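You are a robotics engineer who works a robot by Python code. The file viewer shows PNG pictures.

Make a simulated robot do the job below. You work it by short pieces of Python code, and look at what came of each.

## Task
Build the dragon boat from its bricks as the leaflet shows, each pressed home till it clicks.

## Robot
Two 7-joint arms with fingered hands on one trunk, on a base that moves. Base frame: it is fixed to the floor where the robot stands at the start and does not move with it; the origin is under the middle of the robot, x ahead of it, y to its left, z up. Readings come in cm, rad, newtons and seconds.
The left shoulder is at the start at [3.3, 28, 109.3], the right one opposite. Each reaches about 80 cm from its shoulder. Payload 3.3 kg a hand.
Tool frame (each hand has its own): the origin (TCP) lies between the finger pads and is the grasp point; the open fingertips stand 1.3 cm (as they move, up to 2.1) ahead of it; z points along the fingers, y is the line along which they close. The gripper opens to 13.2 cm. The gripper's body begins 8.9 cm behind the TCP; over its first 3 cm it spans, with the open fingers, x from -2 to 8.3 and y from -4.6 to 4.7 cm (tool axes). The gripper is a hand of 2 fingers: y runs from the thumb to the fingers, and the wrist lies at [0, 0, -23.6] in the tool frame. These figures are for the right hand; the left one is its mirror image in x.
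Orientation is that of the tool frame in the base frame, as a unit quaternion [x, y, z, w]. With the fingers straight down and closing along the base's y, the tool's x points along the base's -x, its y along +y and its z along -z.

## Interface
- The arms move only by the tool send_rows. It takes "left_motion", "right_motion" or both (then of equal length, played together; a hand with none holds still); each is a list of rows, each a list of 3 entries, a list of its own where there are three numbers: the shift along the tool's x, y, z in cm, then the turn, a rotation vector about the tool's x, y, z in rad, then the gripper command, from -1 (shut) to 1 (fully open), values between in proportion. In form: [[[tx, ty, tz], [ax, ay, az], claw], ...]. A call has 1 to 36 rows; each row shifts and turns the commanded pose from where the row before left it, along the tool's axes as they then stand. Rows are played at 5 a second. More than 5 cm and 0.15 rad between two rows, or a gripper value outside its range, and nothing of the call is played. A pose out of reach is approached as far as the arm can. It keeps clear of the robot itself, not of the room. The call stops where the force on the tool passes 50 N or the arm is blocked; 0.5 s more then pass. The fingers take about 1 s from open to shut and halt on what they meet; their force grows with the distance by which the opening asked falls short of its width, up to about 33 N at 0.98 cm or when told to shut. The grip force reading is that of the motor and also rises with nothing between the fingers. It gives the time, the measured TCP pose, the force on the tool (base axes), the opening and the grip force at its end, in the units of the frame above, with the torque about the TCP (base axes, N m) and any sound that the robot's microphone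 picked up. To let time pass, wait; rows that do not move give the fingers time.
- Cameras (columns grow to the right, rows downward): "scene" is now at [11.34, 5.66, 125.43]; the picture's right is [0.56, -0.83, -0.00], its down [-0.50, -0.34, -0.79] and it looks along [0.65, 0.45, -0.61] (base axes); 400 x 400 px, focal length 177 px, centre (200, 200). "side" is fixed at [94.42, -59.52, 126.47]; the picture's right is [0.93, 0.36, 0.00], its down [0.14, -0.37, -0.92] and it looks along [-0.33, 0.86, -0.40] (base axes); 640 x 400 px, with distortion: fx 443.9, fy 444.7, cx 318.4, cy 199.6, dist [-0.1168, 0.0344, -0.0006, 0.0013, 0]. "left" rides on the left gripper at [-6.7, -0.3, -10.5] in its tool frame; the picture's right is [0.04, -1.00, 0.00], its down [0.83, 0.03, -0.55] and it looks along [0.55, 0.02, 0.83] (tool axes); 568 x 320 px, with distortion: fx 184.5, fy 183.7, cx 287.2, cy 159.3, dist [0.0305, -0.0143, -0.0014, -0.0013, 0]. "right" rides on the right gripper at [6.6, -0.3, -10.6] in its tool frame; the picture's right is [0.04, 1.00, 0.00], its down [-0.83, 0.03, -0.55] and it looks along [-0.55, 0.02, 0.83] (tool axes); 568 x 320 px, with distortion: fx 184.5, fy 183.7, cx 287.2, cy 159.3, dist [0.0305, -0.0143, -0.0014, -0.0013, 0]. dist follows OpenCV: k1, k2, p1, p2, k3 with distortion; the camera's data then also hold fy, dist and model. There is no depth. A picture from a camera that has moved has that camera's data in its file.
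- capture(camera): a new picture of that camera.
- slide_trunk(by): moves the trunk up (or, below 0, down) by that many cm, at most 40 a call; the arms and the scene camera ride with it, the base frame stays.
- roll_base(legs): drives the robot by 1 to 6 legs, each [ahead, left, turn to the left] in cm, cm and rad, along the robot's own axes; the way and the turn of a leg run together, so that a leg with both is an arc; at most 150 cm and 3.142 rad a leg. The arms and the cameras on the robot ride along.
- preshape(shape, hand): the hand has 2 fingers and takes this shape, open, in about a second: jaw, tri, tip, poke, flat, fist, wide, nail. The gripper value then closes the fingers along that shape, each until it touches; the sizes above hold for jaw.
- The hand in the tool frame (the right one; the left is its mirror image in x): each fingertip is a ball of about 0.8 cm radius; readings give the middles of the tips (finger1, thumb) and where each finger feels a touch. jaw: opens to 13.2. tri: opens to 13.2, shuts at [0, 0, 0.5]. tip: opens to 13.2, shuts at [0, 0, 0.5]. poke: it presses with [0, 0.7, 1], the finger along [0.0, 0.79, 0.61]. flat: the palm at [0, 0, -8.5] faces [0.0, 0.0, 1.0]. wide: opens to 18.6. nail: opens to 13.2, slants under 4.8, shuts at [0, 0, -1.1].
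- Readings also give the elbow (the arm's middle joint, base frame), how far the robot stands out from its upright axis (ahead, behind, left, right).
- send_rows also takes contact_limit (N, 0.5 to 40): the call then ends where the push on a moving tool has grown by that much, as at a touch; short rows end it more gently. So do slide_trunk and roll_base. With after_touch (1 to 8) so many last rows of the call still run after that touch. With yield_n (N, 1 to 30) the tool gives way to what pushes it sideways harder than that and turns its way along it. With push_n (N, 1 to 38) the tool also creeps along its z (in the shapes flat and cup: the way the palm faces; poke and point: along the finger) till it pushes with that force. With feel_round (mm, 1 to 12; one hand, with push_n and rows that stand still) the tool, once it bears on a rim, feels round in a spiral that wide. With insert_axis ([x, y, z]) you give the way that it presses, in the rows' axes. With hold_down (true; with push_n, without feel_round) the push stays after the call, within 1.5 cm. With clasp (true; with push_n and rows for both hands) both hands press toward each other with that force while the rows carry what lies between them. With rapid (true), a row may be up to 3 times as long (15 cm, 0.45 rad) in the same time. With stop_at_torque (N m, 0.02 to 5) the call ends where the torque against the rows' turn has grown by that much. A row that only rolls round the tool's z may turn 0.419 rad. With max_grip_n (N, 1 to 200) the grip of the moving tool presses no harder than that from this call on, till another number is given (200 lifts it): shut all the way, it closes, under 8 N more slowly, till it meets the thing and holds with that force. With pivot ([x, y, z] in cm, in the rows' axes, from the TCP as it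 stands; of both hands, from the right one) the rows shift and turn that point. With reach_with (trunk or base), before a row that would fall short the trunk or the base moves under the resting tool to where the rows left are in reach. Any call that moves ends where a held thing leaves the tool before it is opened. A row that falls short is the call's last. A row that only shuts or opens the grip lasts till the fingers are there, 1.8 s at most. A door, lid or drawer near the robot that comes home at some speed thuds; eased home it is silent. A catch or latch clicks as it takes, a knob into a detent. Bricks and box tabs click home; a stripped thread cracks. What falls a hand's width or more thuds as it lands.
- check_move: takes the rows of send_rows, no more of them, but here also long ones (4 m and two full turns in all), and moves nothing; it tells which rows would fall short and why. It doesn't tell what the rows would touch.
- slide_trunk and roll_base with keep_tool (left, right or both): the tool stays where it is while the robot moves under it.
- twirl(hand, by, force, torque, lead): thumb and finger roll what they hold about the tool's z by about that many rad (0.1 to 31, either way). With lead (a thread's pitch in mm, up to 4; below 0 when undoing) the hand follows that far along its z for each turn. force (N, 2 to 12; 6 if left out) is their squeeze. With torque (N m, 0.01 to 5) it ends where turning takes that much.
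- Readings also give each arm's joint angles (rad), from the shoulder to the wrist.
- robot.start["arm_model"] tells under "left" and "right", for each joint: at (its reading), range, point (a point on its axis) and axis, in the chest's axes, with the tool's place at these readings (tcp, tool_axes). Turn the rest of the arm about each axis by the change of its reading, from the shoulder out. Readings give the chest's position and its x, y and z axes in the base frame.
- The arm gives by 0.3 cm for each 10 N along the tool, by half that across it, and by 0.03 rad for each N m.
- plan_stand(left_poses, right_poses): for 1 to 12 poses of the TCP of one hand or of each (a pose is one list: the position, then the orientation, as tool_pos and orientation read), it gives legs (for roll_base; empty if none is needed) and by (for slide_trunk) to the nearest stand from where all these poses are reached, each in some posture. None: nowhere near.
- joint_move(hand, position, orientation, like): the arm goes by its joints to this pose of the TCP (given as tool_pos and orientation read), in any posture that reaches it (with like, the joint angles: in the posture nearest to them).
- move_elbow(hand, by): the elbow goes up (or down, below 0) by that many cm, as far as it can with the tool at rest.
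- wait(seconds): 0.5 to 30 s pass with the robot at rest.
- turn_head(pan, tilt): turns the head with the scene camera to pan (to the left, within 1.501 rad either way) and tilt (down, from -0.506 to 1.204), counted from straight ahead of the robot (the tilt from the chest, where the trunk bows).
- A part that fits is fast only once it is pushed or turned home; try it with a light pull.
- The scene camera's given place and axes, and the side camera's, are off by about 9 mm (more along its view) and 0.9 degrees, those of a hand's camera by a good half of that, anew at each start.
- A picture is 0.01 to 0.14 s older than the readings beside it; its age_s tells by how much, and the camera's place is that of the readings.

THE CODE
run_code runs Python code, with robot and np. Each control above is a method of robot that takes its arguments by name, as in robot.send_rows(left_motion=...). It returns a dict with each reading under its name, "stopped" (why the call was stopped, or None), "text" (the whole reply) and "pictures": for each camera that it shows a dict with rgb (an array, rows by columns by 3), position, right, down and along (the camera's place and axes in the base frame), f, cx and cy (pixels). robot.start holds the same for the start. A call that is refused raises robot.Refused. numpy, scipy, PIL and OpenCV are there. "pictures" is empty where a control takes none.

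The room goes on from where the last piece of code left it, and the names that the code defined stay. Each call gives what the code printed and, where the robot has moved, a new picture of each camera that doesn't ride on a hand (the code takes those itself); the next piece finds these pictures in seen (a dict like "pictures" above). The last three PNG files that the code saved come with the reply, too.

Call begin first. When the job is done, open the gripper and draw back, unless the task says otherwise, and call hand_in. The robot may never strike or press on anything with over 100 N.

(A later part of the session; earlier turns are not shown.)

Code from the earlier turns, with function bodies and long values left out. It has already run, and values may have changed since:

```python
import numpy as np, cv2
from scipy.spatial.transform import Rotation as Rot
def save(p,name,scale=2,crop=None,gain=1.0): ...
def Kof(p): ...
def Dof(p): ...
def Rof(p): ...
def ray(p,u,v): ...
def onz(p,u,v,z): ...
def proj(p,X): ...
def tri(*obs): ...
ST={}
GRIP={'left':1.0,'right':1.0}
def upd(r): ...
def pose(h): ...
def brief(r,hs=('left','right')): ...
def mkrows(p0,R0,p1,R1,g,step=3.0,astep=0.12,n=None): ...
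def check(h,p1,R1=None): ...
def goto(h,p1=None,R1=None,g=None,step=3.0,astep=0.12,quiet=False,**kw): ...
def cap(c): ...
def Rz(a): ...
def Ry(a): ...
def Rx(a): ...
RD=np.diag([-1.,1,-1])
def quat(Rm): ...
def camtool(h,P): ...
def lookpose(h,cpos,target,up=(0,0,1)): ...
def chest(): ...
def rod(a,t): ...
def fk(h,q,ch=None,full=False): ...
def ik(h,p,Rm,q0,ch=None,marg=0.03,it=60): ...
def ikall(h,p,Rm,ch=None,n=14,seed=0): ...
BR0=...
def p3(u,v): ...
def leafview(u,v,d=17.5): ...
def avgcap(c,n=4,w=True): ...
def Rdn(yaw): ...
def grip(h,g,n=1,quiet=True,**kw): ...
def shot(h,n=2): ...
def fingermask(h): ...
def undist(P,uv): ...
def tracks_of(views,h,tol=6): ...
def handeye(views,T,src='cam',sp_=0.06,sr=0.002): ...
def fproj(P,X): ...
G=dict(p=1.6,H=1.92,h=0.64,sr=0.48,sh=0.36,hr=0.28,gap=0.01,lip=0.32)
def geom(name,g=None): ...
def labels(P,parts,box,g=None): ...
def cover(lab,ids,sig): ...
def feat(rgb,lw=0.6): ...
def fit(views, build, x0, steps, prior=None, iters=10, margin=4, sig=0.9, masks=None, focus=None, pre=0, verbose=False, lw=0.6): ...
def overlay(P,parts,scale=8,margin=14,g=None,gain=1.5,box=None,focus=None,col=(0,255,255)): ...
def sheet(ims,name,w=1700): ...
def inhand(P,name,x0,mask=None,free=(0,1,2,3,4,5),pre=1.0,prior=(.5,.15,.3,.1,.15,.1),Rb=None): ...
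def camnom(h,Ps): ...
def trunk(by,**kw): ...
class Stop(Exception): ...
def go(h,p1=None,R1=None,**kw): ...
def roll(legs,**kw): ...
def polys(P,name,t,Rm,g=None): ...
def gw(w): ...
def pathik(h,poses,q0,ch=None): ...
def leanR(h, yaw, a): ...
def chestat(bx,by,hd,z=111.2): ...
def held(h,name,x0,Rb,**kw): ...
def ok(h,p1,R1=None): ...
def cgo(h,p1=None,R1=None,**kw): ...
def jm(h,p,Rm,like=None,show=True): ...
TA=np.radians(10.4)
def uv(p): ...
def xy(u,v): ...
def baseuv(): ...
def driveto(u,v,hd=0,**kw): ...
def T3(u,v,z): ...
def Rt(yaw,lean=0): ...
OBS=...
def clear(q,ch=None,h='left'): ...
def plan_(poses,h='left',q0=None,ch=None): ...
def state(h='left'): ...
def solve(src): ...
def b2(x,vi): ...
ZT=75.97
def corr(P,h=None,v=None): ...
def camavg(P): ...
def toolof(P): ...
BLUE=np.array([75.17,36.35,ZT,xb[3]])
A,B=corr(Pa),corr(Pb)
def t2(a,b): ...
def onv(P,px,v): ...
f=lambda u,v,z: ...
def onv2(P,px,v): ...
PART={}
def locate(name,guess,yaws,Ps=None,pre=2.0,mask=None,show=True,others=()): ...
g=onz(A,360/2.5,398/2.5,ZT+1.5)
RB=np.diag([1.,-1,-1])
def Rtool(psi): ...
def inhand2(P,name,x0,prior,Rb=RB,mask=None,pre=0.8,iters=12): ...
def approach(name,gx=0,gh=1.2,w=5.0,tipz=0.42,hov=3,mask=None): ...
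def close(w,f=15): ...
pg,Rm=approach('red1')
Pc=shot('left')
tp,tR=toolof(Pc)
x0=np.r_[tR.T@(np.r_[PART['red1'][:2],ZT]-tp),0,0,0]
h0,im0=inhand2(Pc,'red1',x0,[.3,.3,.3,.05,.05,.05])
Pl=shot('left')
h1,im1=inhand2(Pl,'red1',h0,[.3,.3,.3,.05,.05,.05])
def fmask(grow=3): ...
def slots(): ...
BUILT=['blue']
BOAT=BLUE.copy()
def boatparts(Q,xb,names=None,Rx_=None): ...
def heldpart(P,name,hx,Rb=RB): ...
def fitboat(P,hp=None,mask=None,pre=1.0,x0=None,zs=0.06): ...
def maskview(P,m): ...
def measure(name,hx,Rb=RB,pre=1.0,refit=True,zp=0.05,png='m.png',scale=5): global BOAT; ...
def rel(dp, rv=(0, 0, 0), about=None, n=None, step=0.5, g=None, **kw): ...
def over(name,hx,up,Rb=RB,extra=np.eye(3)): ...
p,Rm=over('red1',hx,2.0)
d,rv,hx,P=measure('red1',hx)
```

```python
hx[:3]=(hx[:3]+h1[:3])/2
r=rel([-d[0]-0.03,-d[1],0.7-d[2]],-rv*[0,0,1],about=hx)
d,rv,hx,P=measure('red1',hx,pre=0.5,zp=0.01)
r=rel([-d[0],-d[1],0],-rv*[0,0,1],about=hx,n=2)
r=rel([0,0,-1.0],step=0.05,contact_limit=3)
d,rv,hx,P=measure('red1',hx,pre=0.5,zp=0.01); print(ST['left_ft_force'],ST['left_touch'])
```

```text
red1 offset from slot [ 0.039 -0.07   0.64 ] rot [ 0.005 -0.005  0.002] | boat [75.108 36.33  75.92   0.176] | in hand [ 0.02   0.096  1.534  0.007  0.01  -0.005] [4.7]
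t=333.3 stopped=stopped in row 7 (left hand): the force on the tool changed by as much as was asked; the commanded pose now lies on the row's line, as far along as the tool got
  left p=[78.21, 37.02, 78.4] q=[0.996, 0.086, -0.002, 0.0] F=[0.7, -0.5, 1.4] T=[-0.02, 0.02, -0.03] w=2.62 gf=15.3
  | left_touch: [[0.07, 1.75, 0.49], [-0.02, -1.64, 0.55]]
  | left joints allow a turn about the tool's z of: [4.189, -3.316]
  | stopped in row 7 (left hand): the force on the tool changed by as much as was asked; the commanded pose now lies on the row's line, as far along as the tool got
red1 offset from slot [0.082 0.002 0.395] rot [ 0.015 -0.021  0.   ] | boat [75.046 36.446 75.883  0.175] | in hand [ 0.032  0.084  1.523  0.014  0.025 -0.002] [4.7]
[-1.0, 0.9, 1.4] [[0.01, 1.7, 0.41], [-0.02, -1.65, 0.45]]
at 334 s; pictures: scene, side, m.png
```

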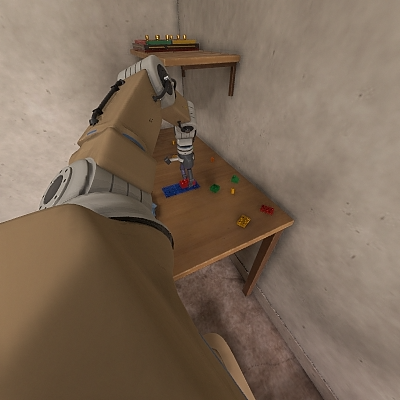

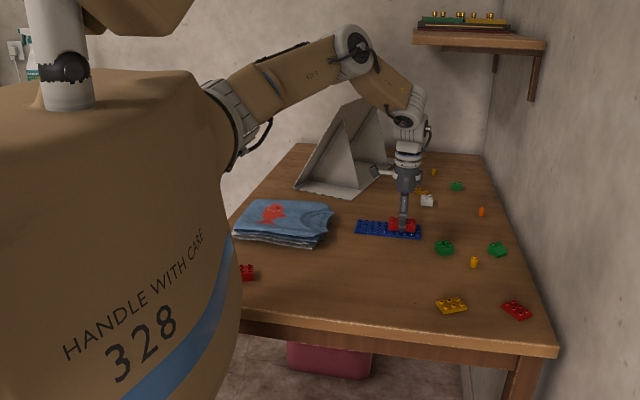

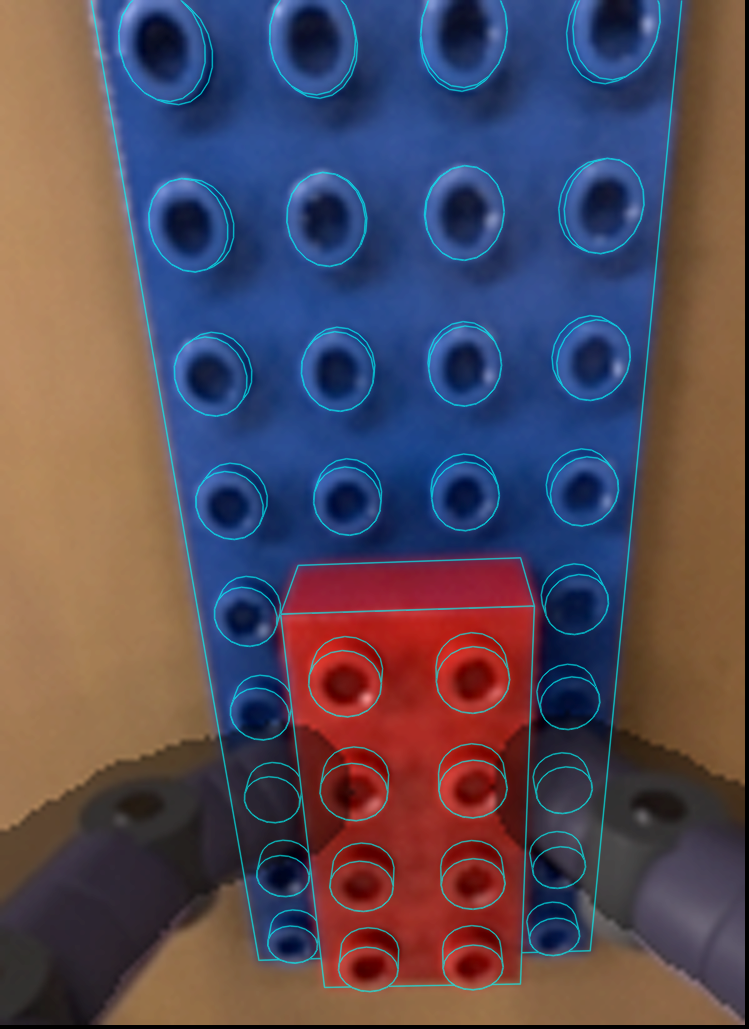

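```python
def push(f,n=8,**kw):
    z0=pose('left')[0][2]
    r=upd(robot.send_rows(left_motion=[[[0,0,0],[0,0,0],float(GRIP['left'])]]*n,push_n=f,**kw)); brief(r,('left',)); print('  dz',round(pose('left')[0][2]-z0,2),ST['left_fingertips']); return r
rel([0,0,0.12],n=1); rel([-0.06,0,0],n=1)
r=push(10)
d,rv,hx2,P=measure('red1',hx,pre=0.5,zp=0.05)
```

```text
t=336.1 stopped=None
  left p=[78.24, 36.95, 78.47] q=[0.996, 0.087, -0.002, -0.003] F=[-1.5, -0.5, 10.1] T=[0.19, 0.07, 0.05] w=2.65 gf=15.6
  | left_mean force: [-1.29, -0.13, 8.38]
  | left_touch: [[-0.05, 1.74, 0.47], [-0.06, -1.75, 0.76]]
  | right_mean force: [-0.11, -0.08, -0.01]
  | left joints allow a turn about the tool's z of: [4.014, -3.142]
  dz 0.01 [[-0.02, 2.2, 0.57], [0.05, -2.0, 0.49]]
red1 offset from slot [0.058 0.002 0.414] rot [ 0.014 -0.018 -0.001] | boat [75.108 36.327 75.942  0.175] | in hand [0.009 0.114 1.465 0.007 0.02  0.   ] [4.8]
at 337 s; pictures: scene, side, m.png
```

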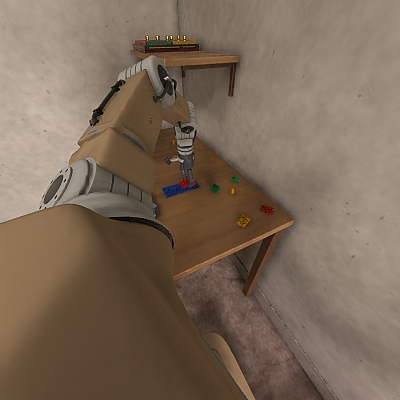

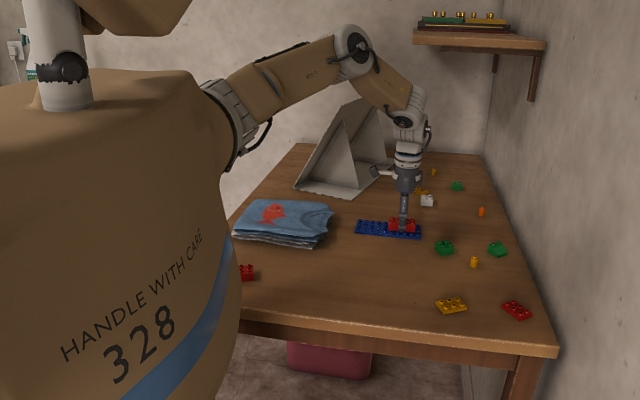

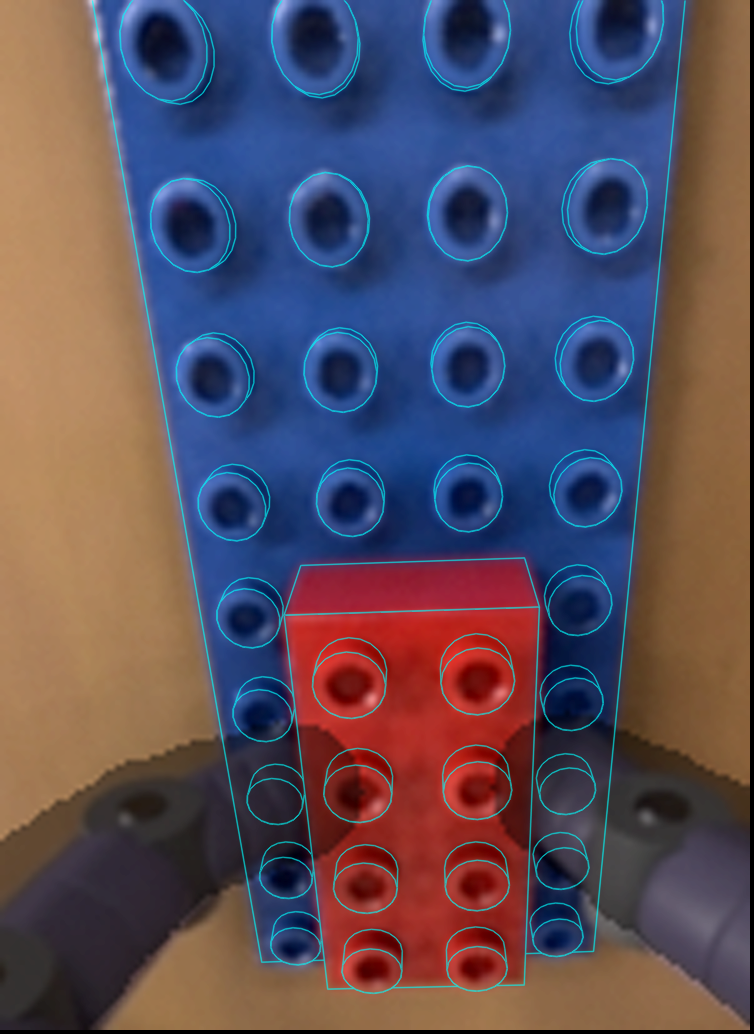

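```python
print(ST['left_ft_force'],ST['left_touch'],ST['left_tool_pos'])
rel([0,0,0.08],n=2); print(ST['left_ft_force'])
d,rv,hx2,P=measure('red1',hx,pre=0.3,zp=0.05)
r=grip('left',gw(3.5),3,quiet=False); r=grip('left',gw(4.6),2)
rel([0,0,2.5],step=0.5)
def placed(name,z0=0.2,png='m.png',P=None,tilt=True,pre=0.6,d0=(0,0),scale=5):
    global BOAT
    P=P or shot('left'); m=fmask(); Q=corr(P); sl=np.array(slots()[name],float)
    def part(x,xb):
        Rm=Rz(xb[3]); return (name,xb[:3]+Rm@(sl+x[:3]),Rm@Rot.from_rotvec(x[3:]).as_matrix())
    x=np.array([*d0,z0,0,0,0]);xb=BOAT
    for k in range(2):
        xb,_,tot=fitboat(P,part(x,xb),m,pre if k==0 else 0,x0=xb)
        b=lambda x,vi:(boatparts(Q,xb)+[part(x,xb)],None)
        x,sd,t2=fit([Q],b,x,[.025,.025,.05,.015,.015,.01],prior=[.5,.5,.4,.1,.1,.1],pre=pre if k==0 else 0,iters=9,masks=[m],focus=[-1])
    BOAT=xb; print(name,'lies at',x,'| boat',xb,t2)
    sheet([overlay(maskview(P,m),b(x,0)[0],scale=scale,margin=8)],png); return x,P
x,P=placed('red1',0.3)
```

```text
[-0.8, -0.3, 10.0] [[0.0, 1.73, 0.58], [-0.01, -1.8, 0.8]] [78.24, 36.95, 78.47]
[-2.1, -2.0, 6.9]
red1 offset from slot [0.06  0.002 0.411] rot [ 0.014 -0.019 -0.001] | boat [75.048 36.342 75.964  0.177] | in hand [ 0.006  0.121  1.469  0.009  0.023 -0.001] [4.8]
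t=339.5 stopped=None
  left p=[78.17, 37.22, 78.54] q=[0.996, 0.087, -0.002, -0.001] F=[-1.0, 0.6, 0.9] T=[-0.02, 0.0, 0.04] w=3.39 gf=0.0
  | left_mean force: [0.11, 0.44, 1.72]
  | left_touch: [[-0.14, 2.27, 1.39], -]
  | right_mean force: [0.01, 0.09, -0.22]
  | left joints allow a turn about the tool's z of: [4.014, -3.316]
red1 lies at [ 0.029 -0.003  0.495 -0.007 -0.02  -0.   ] | boat [75.202 36.282 75.899  0.161] [4.8]
at 342 s; pictures: scene, side, m.png
```

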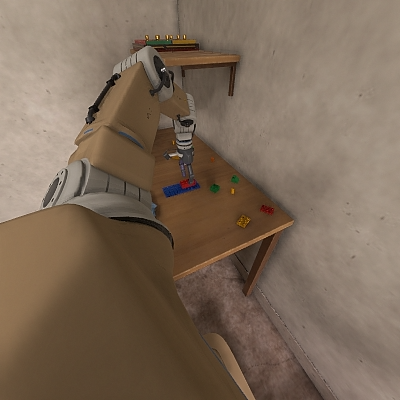

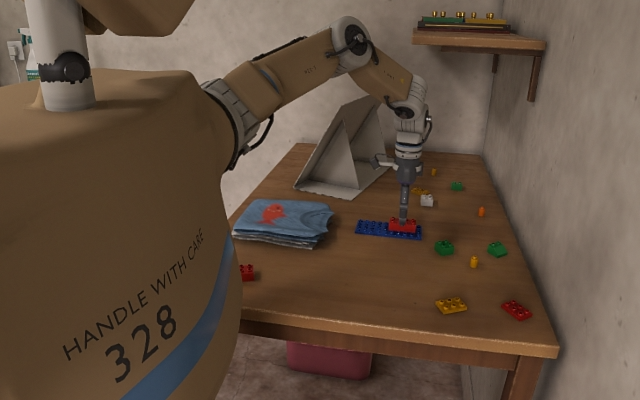

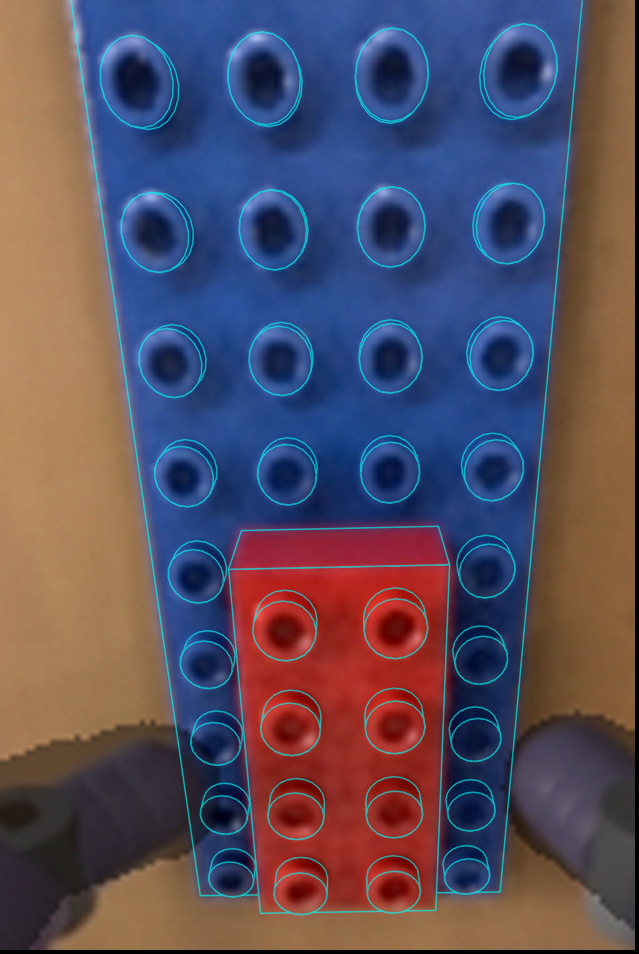

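```python
def pressat(bx,by,ztop,up=1.0,yaw=0,f=200):
    Rm=Rtool(BOAT[3]+yaw); p=BOAT[:3]*[1,1,0]+Rz(BOAT[3])@np.array([bx,by,0])+[0,0,ZT+ztop+1.35+up]
    p0=pose('left')[0]
    if p0[2]<p[2]-0.2: go('left',np.r_[p0[:2],p[2]],None,step=0.7)
    cgo('left',p,Rm,step=1,astep=0.1)
    grip('left',-1,3,max_grip_n=f)
    P=shot('left'); m=fmask(); return P,m
P,m=pressat(3.2,0,G['h']+G['H']+0.45+0.45)
x,P=placed('red1',0.4,P=P)
tp,tR=toolof(P); t=Rz(BOAT[3]).T@(tp-BOAT[:3]); print('tool in boat',t,ST['left_fingertips'])
rel([3.2-t[0],-t[1],0],n=2)
r=rel([0,0,-2.0],step=0.1,contact_limit=3)
r=push(15)
```

```text
red1 lies at [ 0.011 -0.004  0.696 -0.008 -0.034  0.001] | boat [75.194 36.272 75.882  0.161] [4.3]
tool in boat [3.197 0.043 5.941] [[-0.05, 0.58, 0.43], [-0.12, -0.32, 0.34]]
t=351.0 stopped=stopped in row 15 (left hand): the force on the tool changed by as much as was asked; the commanded pose now lies on the row's line, as far along as the tool got
  left p=[78.39, 36.72, 80.66] q=[0.997, 0.079, -0.004, -0.001] F=[0.5, 0.7, 1.5] T=[0.01, 0.02, 0.02] w=0.0 gf=33.0
  | left joints allow a turn about the tool's z of: [4.189, -3.316]
  | stopped in row 15 (left hand): the force on the tool changed by as much as was asked; the commanded pose now lies on the row's line, as far along as the tool got
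t=352.7 stopped=None
  left p=[78.42, 36.74, 80.41] q=[0.997, 0.079, -0.003, -0.003] F=[-0.8, -0.6, 14.9] T=[-0.03, 0.0, 0.0] w=0.0 gf=32.9
  | left_mean force: [-0.58, -0.29, 12.16]
  | right_mean force: [0.01, -0.04, -0.15]
  | left joints allow a turn about the tool's z of: [4.189, -3.316]
  dz -0.25 [[-0.02, 0.63, 0.41], [-0.12, -0.32, 0.34]]
at 353 s; pictures: scene, side, m.png
```

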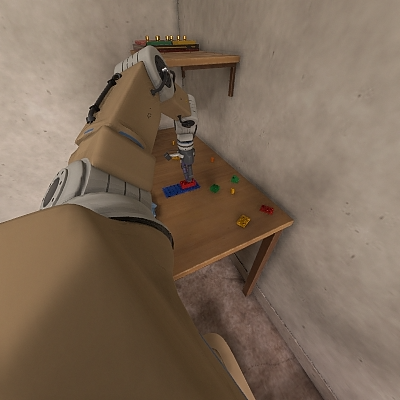

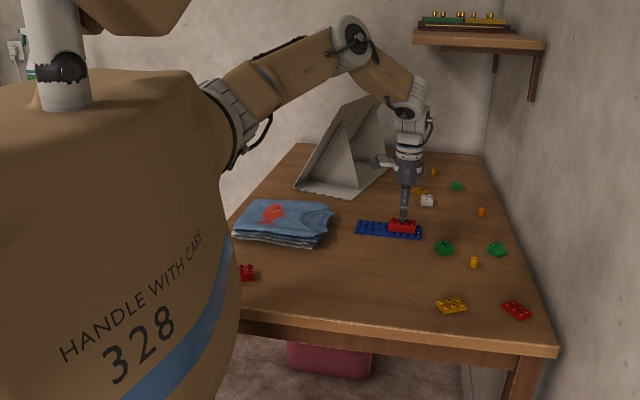

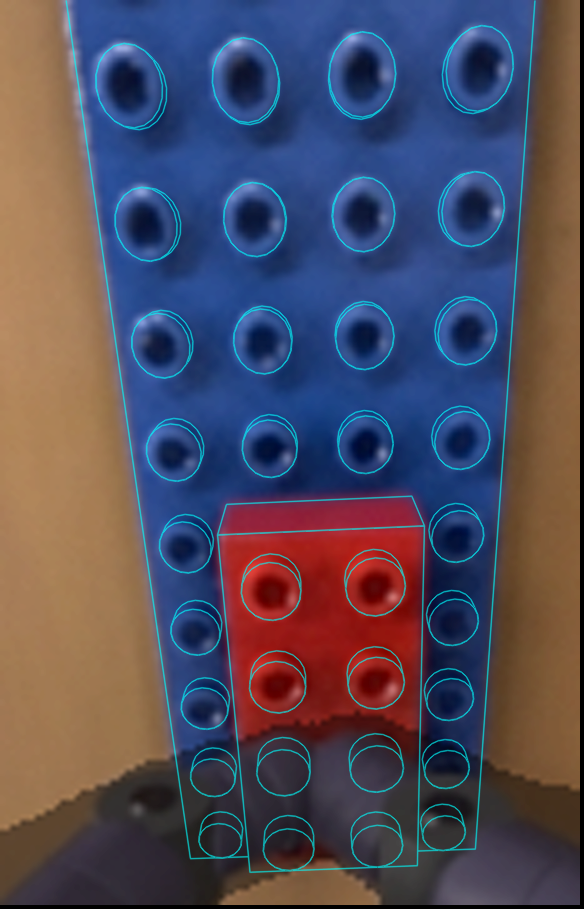

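```python
r=push(24)
if 'click' not in r['text']: r=push(34)
P=shot('left'); save(P,'a.png',4,crop=(200,40,390,240))
```

```text
t=354.5 stopped=None
  left p=[78.34, 36.75, 80.07] q=[0.997, 0.078, -0.002, -0.003] F=[-3.0, 0.1, 25.0] T=[-0.07, -0.01, 0.01] w=0.0 gf=32.9
  | left_mean force: [-1.86, -0.44, 20.84]
  | right_mean force: [-0.01, -0.01, 0.1]
  | left joints allow a turn about the tool's z of: [4.189, -3.316]
  | heard: click
  dz -0.34 [[-0.02, 0.63, 0.41], [-0.12, -0.32, 0.34]]
at 355 s; pictures: scene, side, a.png
```

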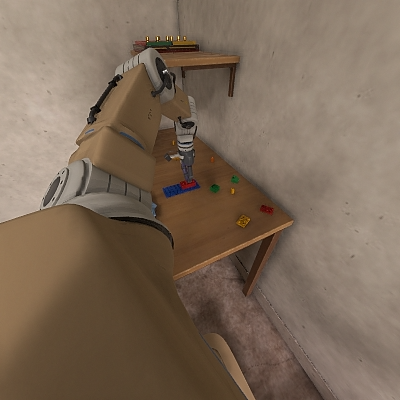

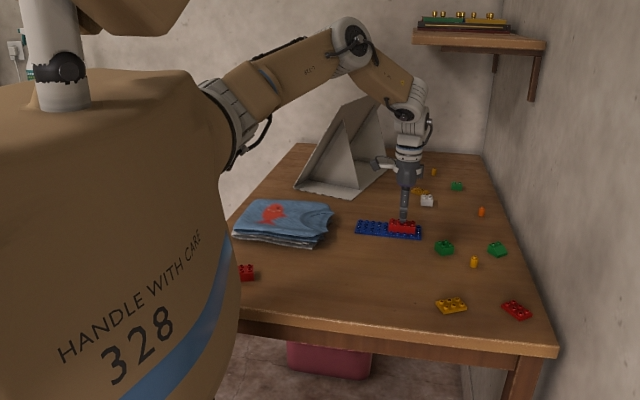

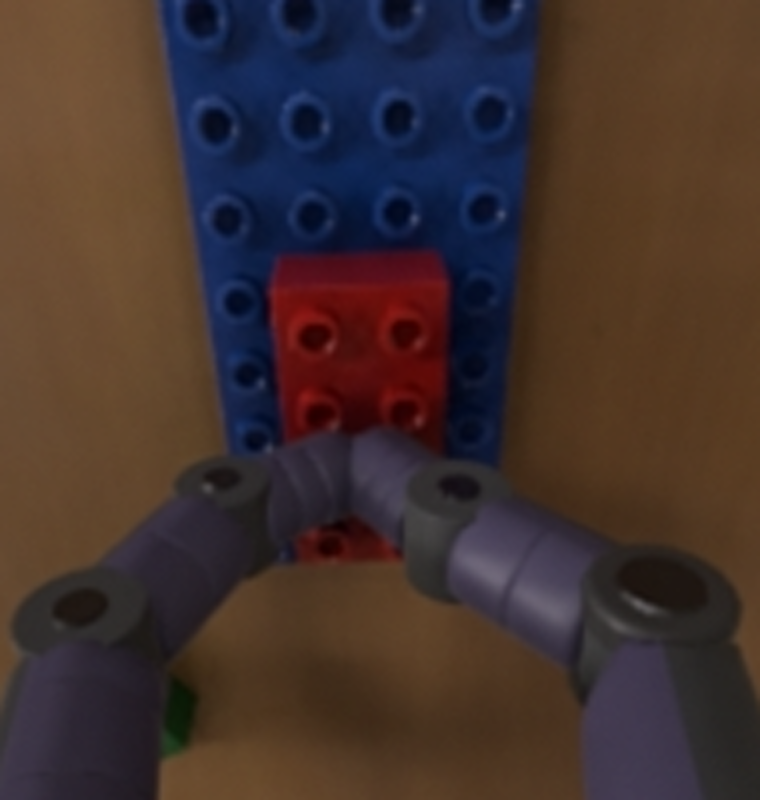

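```python
rel([0,0,1.2],step=0.3); rel([0,0,3],step=1,g=1)
def sideview(name=None,bx=0,z=5.5,lean=-30,yaw=270,dy=-2,png='m.png'):
    p=BOAT[:3]*[1,1,0]+Rz(BOAT[3])@np.array([bx,dy,0])+[0,0,ZT+z]
    Rm=leanR('left',np.degrees(BOAT[3])+yaw,lean)
    cgo('left',p,Rm,g=1,step=1.5)
    if name: return placed(name,0.0,png=png)
x,P=sideview('red1',bx=1)
save(P,'a.png',4,crop=(150,60,430,220),gain=1.3); state()
```

```text
red1 lies at [ 0.017 -0.101  0.016 -0.09  -0.006 -0.006] | boat [75.216 36.243 75.998  0.158] [5.3]
uv [42.14 33.43] 81.59 q [-0.531, 2.032, -0.003, 1.812, -1.089, -0.248, 2.014] clear (8.8, 'shirt') w 13.18
at 361 s; pictures: scene, side, m.png, a.png
```

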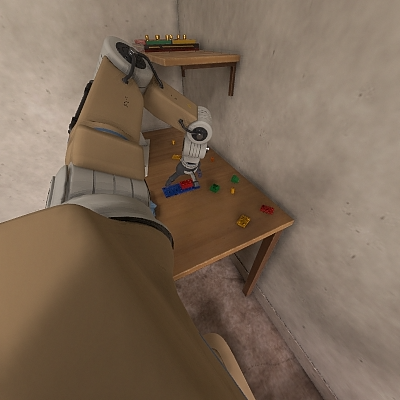

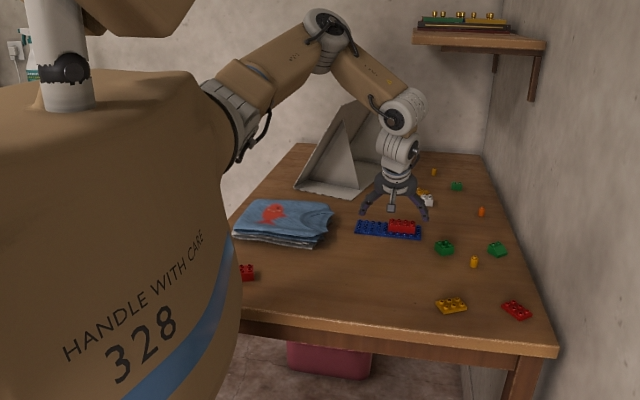

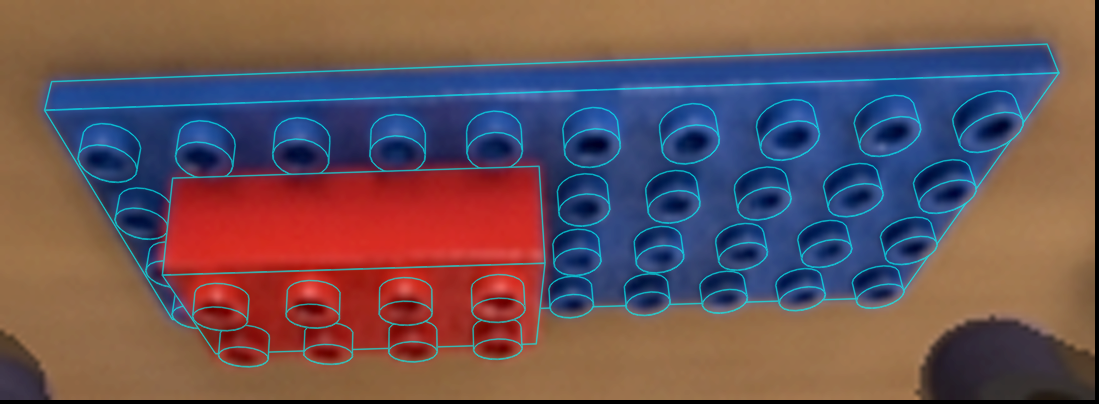

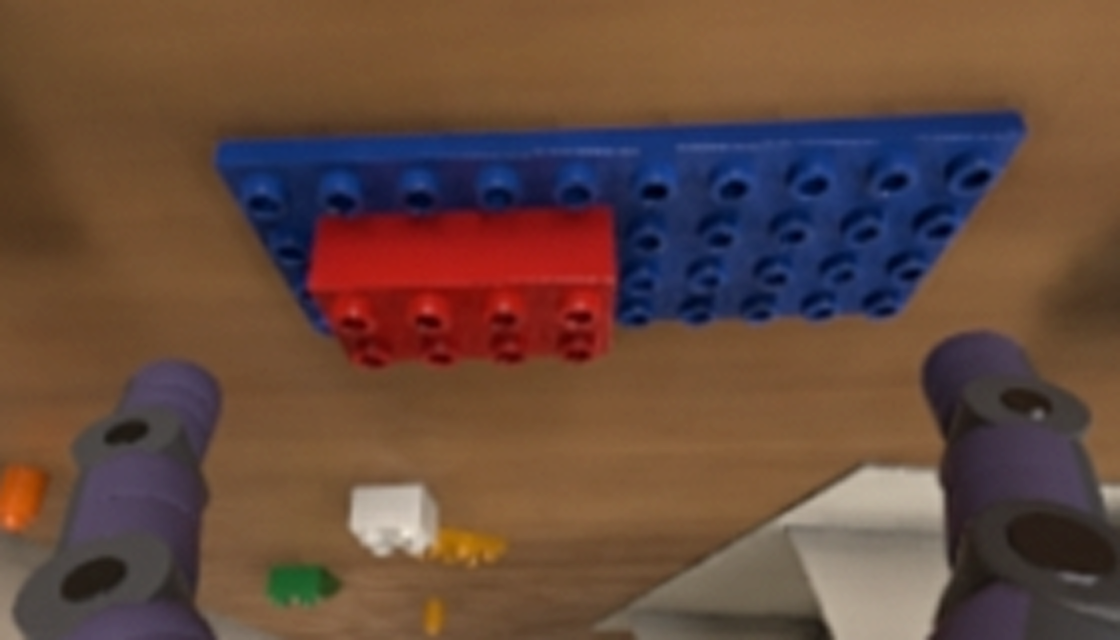

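```python
BUILT.append('red1')
cgo('left',T3(37,20,86),Rt(200,0)); state()
driveto(-11,-40); state()
cgo('left',np.r_[BR0['red2'],83],Rt(200,0),g=gw(6)); state()
x=locate('red2',BR0['red2'],[np.radians(30)])
def pickup(name,w,gx=0,gh=1.2,f=15,wo=None,mask=None,png='a.png'):
    pg,Rm=approach(name,gx,gh,wo or w+1.8)
    close(w,f); m=fmask(1) if mask else None
    Pc=shot('left'); tp,tR=toolof(Pc); x0=np.r_[tR.T@(np.r_[PART[name][:2],ZT]-tp),0,0,0]; print('expected',x0[:3],'nominal z',round(gh+0.42,2))
    x0[2]=(x0[2]*2+gh+0.42)/3
    h0,im0=inhand2(Pc,name,x0,[.3,.3,.05,.03,.03,.05],mask=m); print('on table',h0)
    go('left',pg+[0,0,2],Rm,step=0.5)
    Pl=shot('left'); h1,im1=inhand2(Pl,name,h0,[.3,.3,.05,.03,.05,.05],mask=m); print('lifted',h1); sheet([im0,im1],png)
    return h1
hx=pickup('red2',3.2,gh=1.28)
```

```text
uv [37.07 20.03] 86.12 q [0.12, 2.122, -0.429, 2.1, -0.995, 0.307, 0.827] clear (11.4, 'shirt') w 13.18
roll [37.24, -47.56, 0.184] None []
base uv (array([-11.37 , -40.127]), np.float64(0.1424234304071469)) stands out [28.1, 30.1, 61.2, 77.5]
uv [12.11 12.84] 86.04 q [0.119, 2.122, -0.428, 2.101, -0.995, 0.305, 0.833] clear (10.2, 'shirt') w 13.18
uv [12.16  9.28] 83.07 q [0.005, 2.047, -0.325, 2.218, -0.993, 0.166, 0.981] clear (9.8, 'shirt') w 9.83
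red2 [51.767  4.509  0.53 ] uv [12.318  8.464] yawT 19.9 res 3.3
red2 [51.81   4.503  0.528] uv [12.358  8.451] yawT 19.9 res 3.7
closed w 2.66 gf 14.6 [[0.01, 2.17, 0.54], [0.03, -2.01, 0.46]] [[-0.02, 1.6, 0.54], [0.04, -1.52, 0.55]] F [0.3, 0.4, -0.2]
expected [-0.012 -0.173  1.698] nominal z 1.7
on table [ 0.167  0.094  1.711  0.009  0.017 -0.011]
lifted [ 0.171  0.091  1.73   0.013  0.013 -0.01 ]
at 376 s; pictures: scene, side, loc.png, a.png
```

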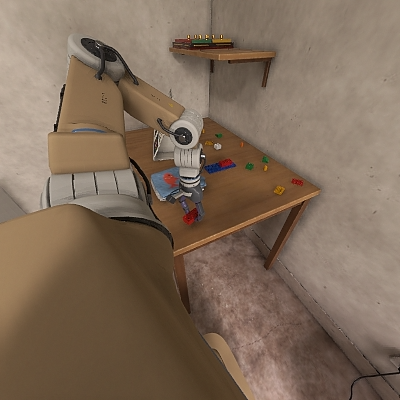

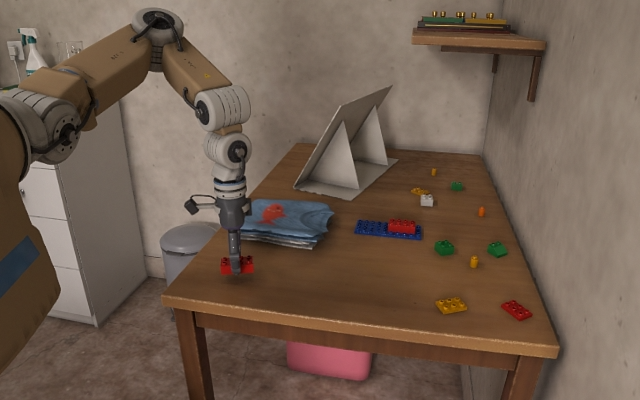

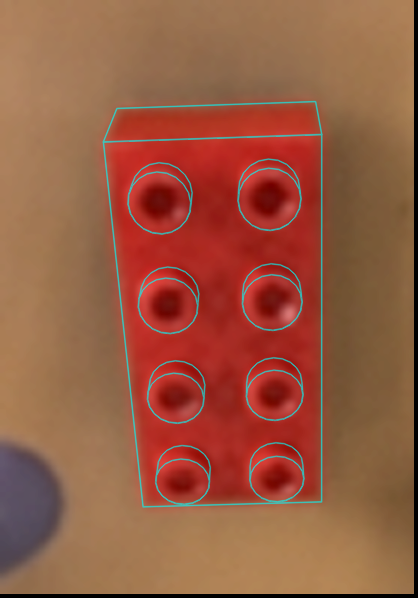

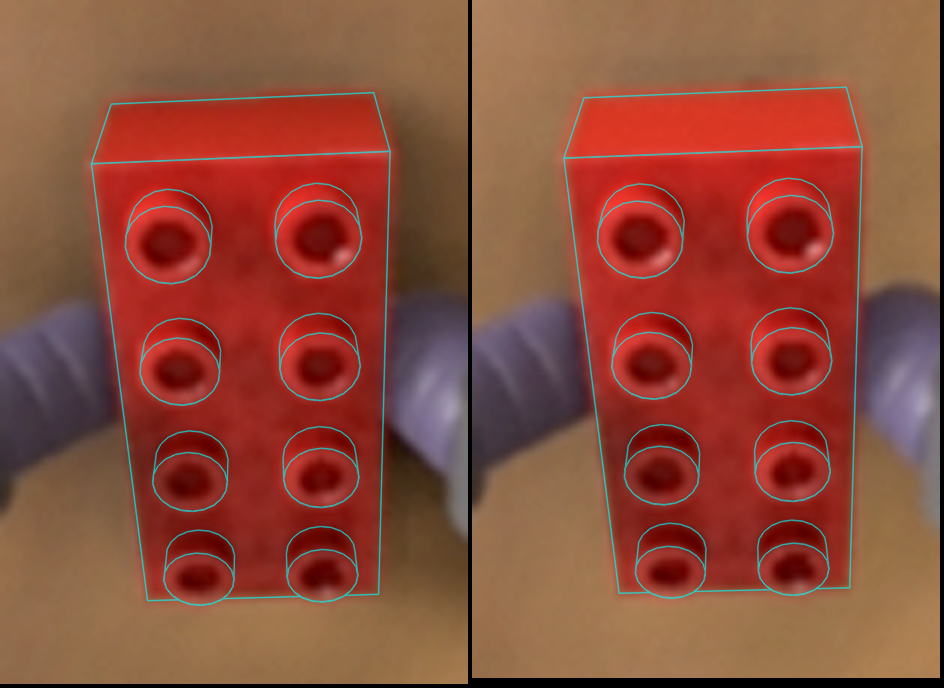

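```python
driveto(14,-33)
p,Rm=over('red2',hx,1.4); ex=Rz(BOAT[3])[:,0]
cgo('left',p-ex*0.6+[0,0,0.5]-Rz(BOAT[3])[:,1]*6,Rm,step=1.5,astep=0.06)
cgo('left',p-ex*0.6,Rm,step=1,astep=0.06,contact_limit=3); state()
d,rv,hx,P=measure('red2',hx,zp=0.02)
```

```text
roll [60.88, -36.07, 0.188] None []
base uv (array([ 13.955, -33.093]), np.float64(0.3716065484594764)) stands out [28.5, 29.2, 62.5, 77.4]
uv [37.09 35.5 ] 79.86 q [-0.347, 1.972, -0.41, 1.339, -0.831, 0.545, -0.065] clear (8.2, 'shelf') w 2.66
red2 offset from slot [-0.611 -0.17   1.609] rot [ 0.01   0.003 -0.003] | boat [75.059 36.182 75.932  0.158] | in hand [ 0.132  0.094  1.653  0.019  0.018 -0.008] [4.0]
at 384 s; pictures: scene, side, m.png
```

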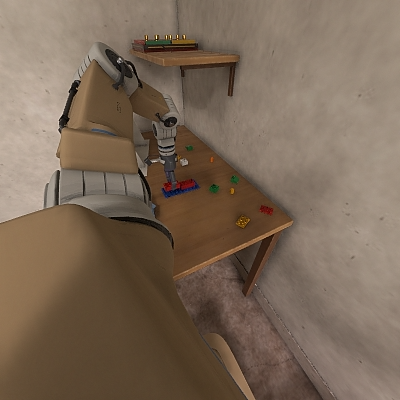

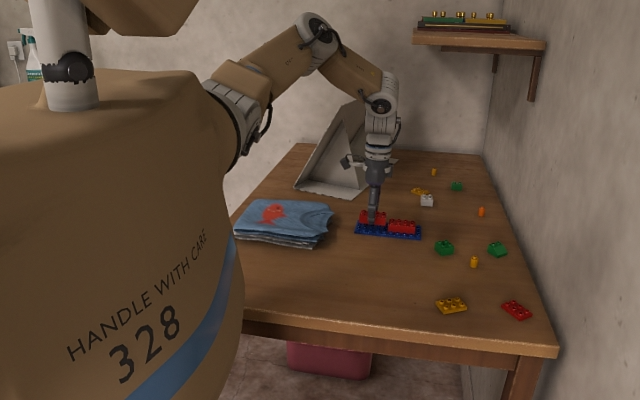

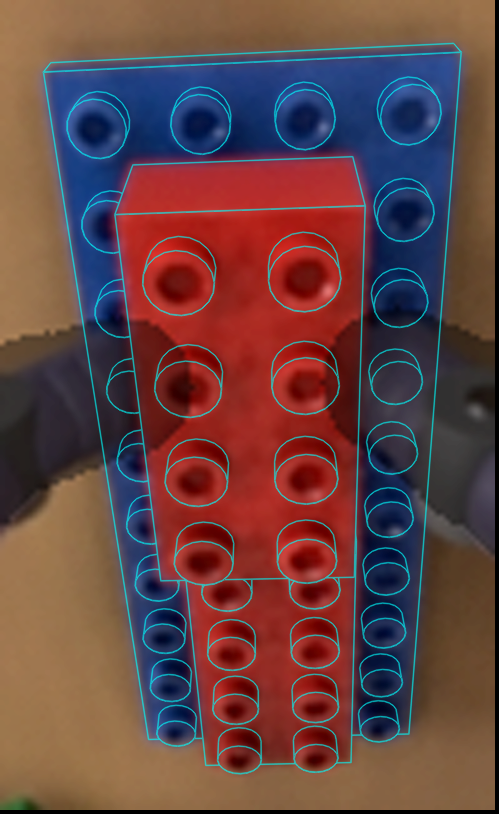

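```python
def align(name,hx,up,Rb=RB,tol=0.035,dx=0,dy=0,yaw=True,n=4,refit=True,d=None,rv=None):
    for k in range(n):
        if d is None or k>0: d,rv,hx,P=measure(name,hx,Rb,pre=0.5,zp=0.003,refit=refit)
        e=np.array([dx,dy,up])-d
        if np.abs(e[:2]).max()<tol and abs(e[2])<0.12 and (not yaw or abs(rv[2])<0.008): break
        r=rel(e,-rv*[0,0,1 if yaw else 0],about=hx,step=0.25,contact_limit=3)
        if r['stopped']: raise Stop('touch while aligning')
    return hx
hx[2]=1.69
hx=align('red2',hx,0.8,dx=-0.25,n=1)
hx=align('red2',hx,0.65,dx=-0.02)
r=rel([0,0,-0.7],step=0.05,contact_limit=2.5)
d,rv,h_,P=measure('red2',hx,pre=0.3,zp=0.003); print(ST['left_ft_force'],ST['left_wrist_torque'],ST['left_touch'])
```

```text
red2 offset from slot [-0.595 -0.175  1.581] rot [ 0.007  0.006 -0.003] | boat [75.055 36.181 75.93   0.158] | in hand [ 0.143  0.1    1.688  0.016  0.015 -0.008] [4.2]
red2 offset from slot [-0.212 -0.02   0.844] rot [0.008 0.004 0.008] | boat [75.167 36.164 75.965  0.156] | in hand [ 0.147  0.094  1.685  0.017  0.017 -0.009] [4.3]
red2 offset from slot [0.003 0.053 0.658] rot [ 0.008  0.003 -0.001] | boat [75.146 36.161 76.003  0.155] | in hand [ 0.151  0.093  1.683  0.019  0.019 -0.009] [4.6]
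red2 offset from slot [-0.032  0.039  0.612] rot [ 0.009  0.    -0.001] | boat [75.146 36.151 75.997  0.155] | in hand [ 0.154  0.092  1.68   0.02   0.021 -0.009] [4.7]
red2 offset from slot [-0.067  0.036  0.662] rot [0.013 0.001 0.   ] | boat [75.088 36.177 75.898  0.156] | in hand [ 0.152  0.086  1.678  0.023  0.02  -0.01 ] [4.3]
t=392.4 stopped=stopped in row 12 (left hand): the force on the tool changed by as much as was asked; the commanded pose now lies on the row's line, as far along as the tool got
  left p=[71.88, 35.76, 78.64] q=[0.997, 0.073, -0.01, 0.005] F=[1.3, 1.2, 0.7] T=[0.05, 0.0, 0.03] w=2.63 gf=14.7
  | left_touch: [[-0.01, 1.61, 0.5], [-0.04, -1.46, 0.49]]
  | left joints allow a turn about the tool's z of: [4.014, -3.316]
  | stopped in row 12 (left hand): the force on the tool changed by as much as was asked; the commanded pose now lies on the row's line, as far along as the tool got
red2 offset from slot [0.103 0.016 0.277] rot [ 0.012 -0.019  0.005] | boat [75.079 36.095 76.026  0.154] | in hand [ 0.191  0.087  1.676  0.021  0.039 -0.011] [4.7]
[0.2, 0.6, 1.4] [0.0, -0.05, 0.03] [[-0.02, 1.77, 0.48], [0.01, -1.47, 0.49]]
at 393 s; pictures: scene, side, m.png
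```

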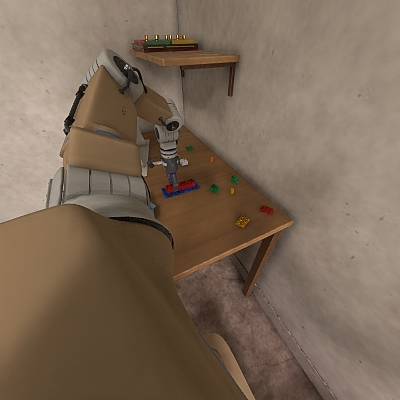

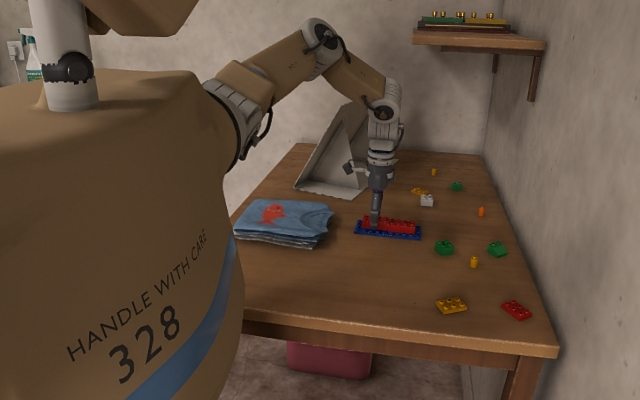

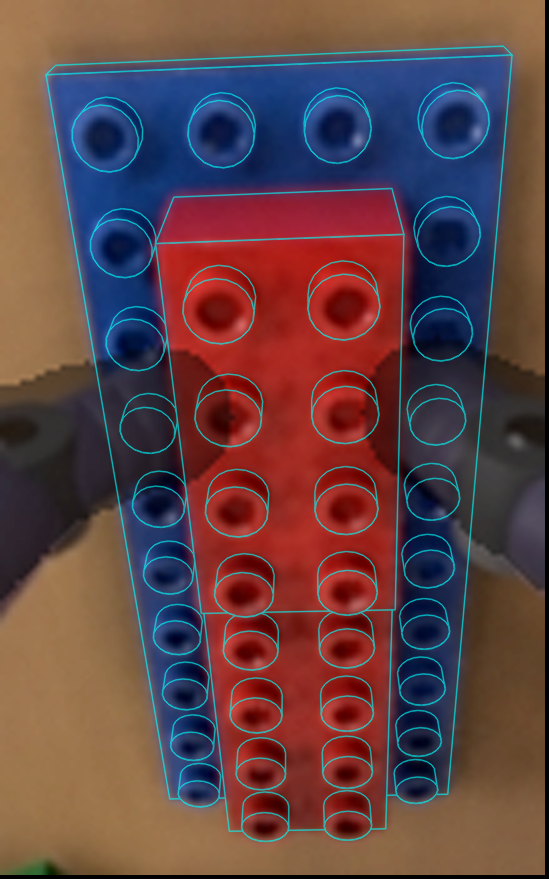

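```python
r=grip('left',gw(3.5),3,quiet=False); r=grip('left',gw(4.6),2)
rel([0,0,2.5],step=0.5)
x,P=placed('red2',0.35,png='a.png')
P,m=pressat(-3.2,0,G['h']+G['H']+0.45+0.45)
x2,P=placed('red2',0.35,P=P)
def centre(P,bx,by):
    tp,tR=toolof(P); ft=np.mean(ST['left_fingertips'],0); t=Rz(BOAT[3]).T@(tp+tR@[0,ft[1],0]-BOAT[:3]); print('tips in boat',t)
    rel([bx-t[0],by-t[1],0],n=2)
centre(P,-3.2,0)
```

```text
t=394.2 stopped=None
  left p=[71.85, 35.75, 78.6] q=[0.997, 0.073, -0.01, 0.006] F=[-0.2, -0.4, 0.8] T=[-0.03, -0.02, 0.03] w=3.42 gf=0.1
  | left_mean force: [0.43, 0.2, 1.15]
  | left_touch: [[-0.34, 2.52, 1.48], -]
  | right_mean force: [0.15, 0.02, 0.02]
  | left joints allow a turn about the tool's z of: [4.014, -3.316]
red2 lies at [ 0.008  0.02   0.483  0.014 -0.018  0.003] | boat [75.138 36.062 75.936  0.151] [4.2]
red2 lies at [-0.026  0.031  0.631  0.014 -0.027  0.005] | boat [75.075 36.122 75.923  0.152] [4.1]
tips in boat [-3.337 -0.19   5.782]
at 402 s; pictures: scene, side, a.png, m.png
```

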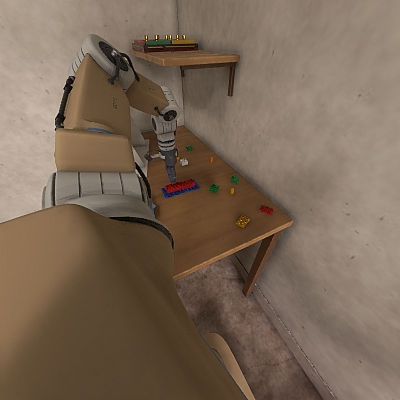

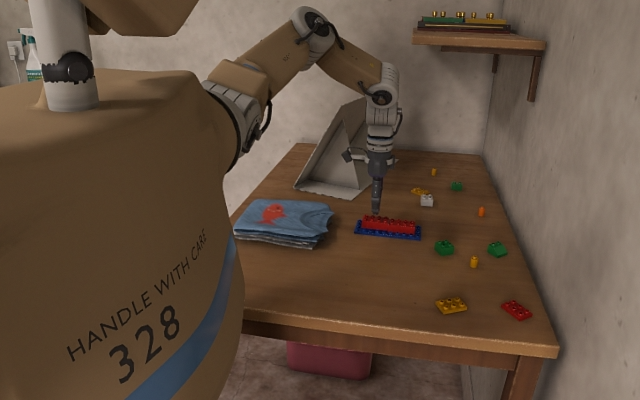

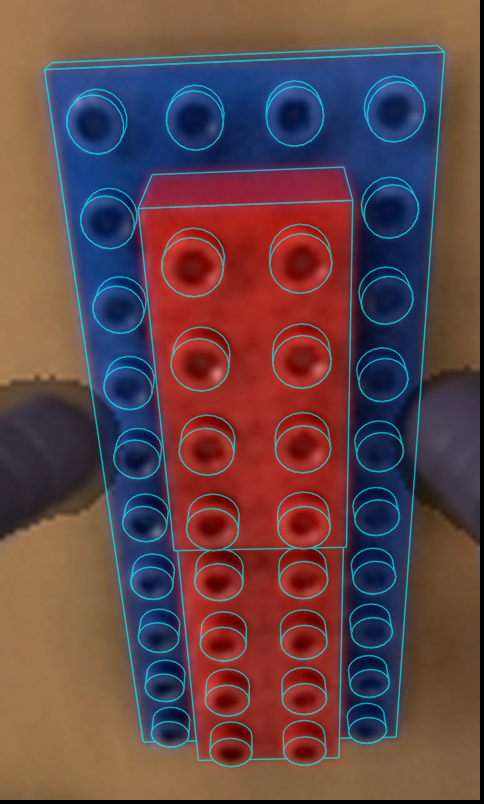

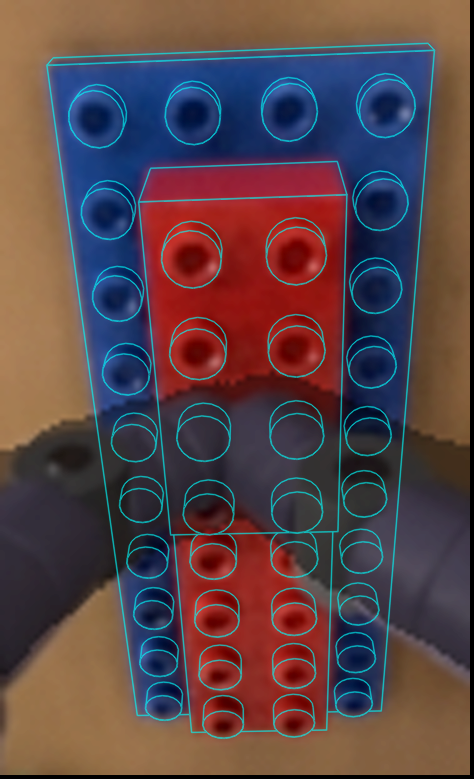

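```python
def presshome(levels=(12,24,32),reach=2.0):
    r=rel([0,0,-reach],step=0.1,contact_limit=3)
    if not r['stopped']: raise Stop('no touch')
    clicked='click' in r['text']
    for f in levels:
        if clicked: break
        r=push(f); clicked='click' in r['text']
    print('CLICK' if clicked else 'no click'); return clicked
c=presshome()
rel([0,0,1.2],step=0.3); rel([0,0,3],step=1,g=1)
x,P=sideview('red2',bx=0)
save(P,'a.png',4,crop=(150,60,430,220),gain=1.3); state()
```

```text
t=405.3 stopped=stopped in row 14 (left hand): the force on the tool changed by as much as was asked; the commanded pose now lies on the row's line, as far along as the tool got
  left p=[71.81, 35.82, 80.65] q=[0.997, 0.076, 0.002, 0.003] F=[0.6, -0.2, 2.1] T=[0.01, 0.01, -0.01] w=0.0 gf=32.8
  | left joints allow a turn about the tool's z of: [4.014, -3.316]
  | stopped in row 14 (left hand): the force on the tool changed by as much as was asked; the commanded pose now lies on the row's line, as far along as the tool got
t=407.0 stopped=None
  left p=[71.99, 35.89, 80.6] q=[0.997, 0.076, 0.002, 0.001] F=[-1.7, 1.7, 11.9] T=[0.06, 0.05, -0.04] w=0.0 gf=32.7
  | left_mean force: [-0.82, 1.15, 9.81]
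  | right_mean force: [0.14, 0.1, -0.21]
  | left joints allow a turn about the tool's z of: [4.014, -3.316]
  dz -0.05 [[0.04, 0.68, 0.55], [-0.05, -0.22, 0.32]]
t=408.8 stopped=None
  left p=[71.91, 35.86, 80.32] q=[0.997, 0.076, 0.003, -0.001] F=[-3.8, 2.0, 24.1] T=[0.02, 0.02, 0.01] w=0.0 gf=33.5
  | left_mean force: [-2.46, 2.17, 19.9]
  | right_mean force: [-0.06, -0.01, 0.2]
  | left joints allow a turn about the tool's z of: [4.014, -3.316]
  | heard: click
  dz -0.28 [[0.04, 0.68, 0.55], [0.01, -0.2, 0.22]]
CLICK
red2 lies at [-0.054  0.014 -0.113 -0.073 -0.008 -0.007] | boat [75.164 36.107 76.059  0.154] [5.9]
uv [41.09 33.44] 81.52 q [-0.454, 1.909, 0.037, 1.845, -1.222, -0.332, 1.97] clear (8.0, 'shirt') w 13.15
at 415 s; pictures: scene, side, m.png, a.png
```

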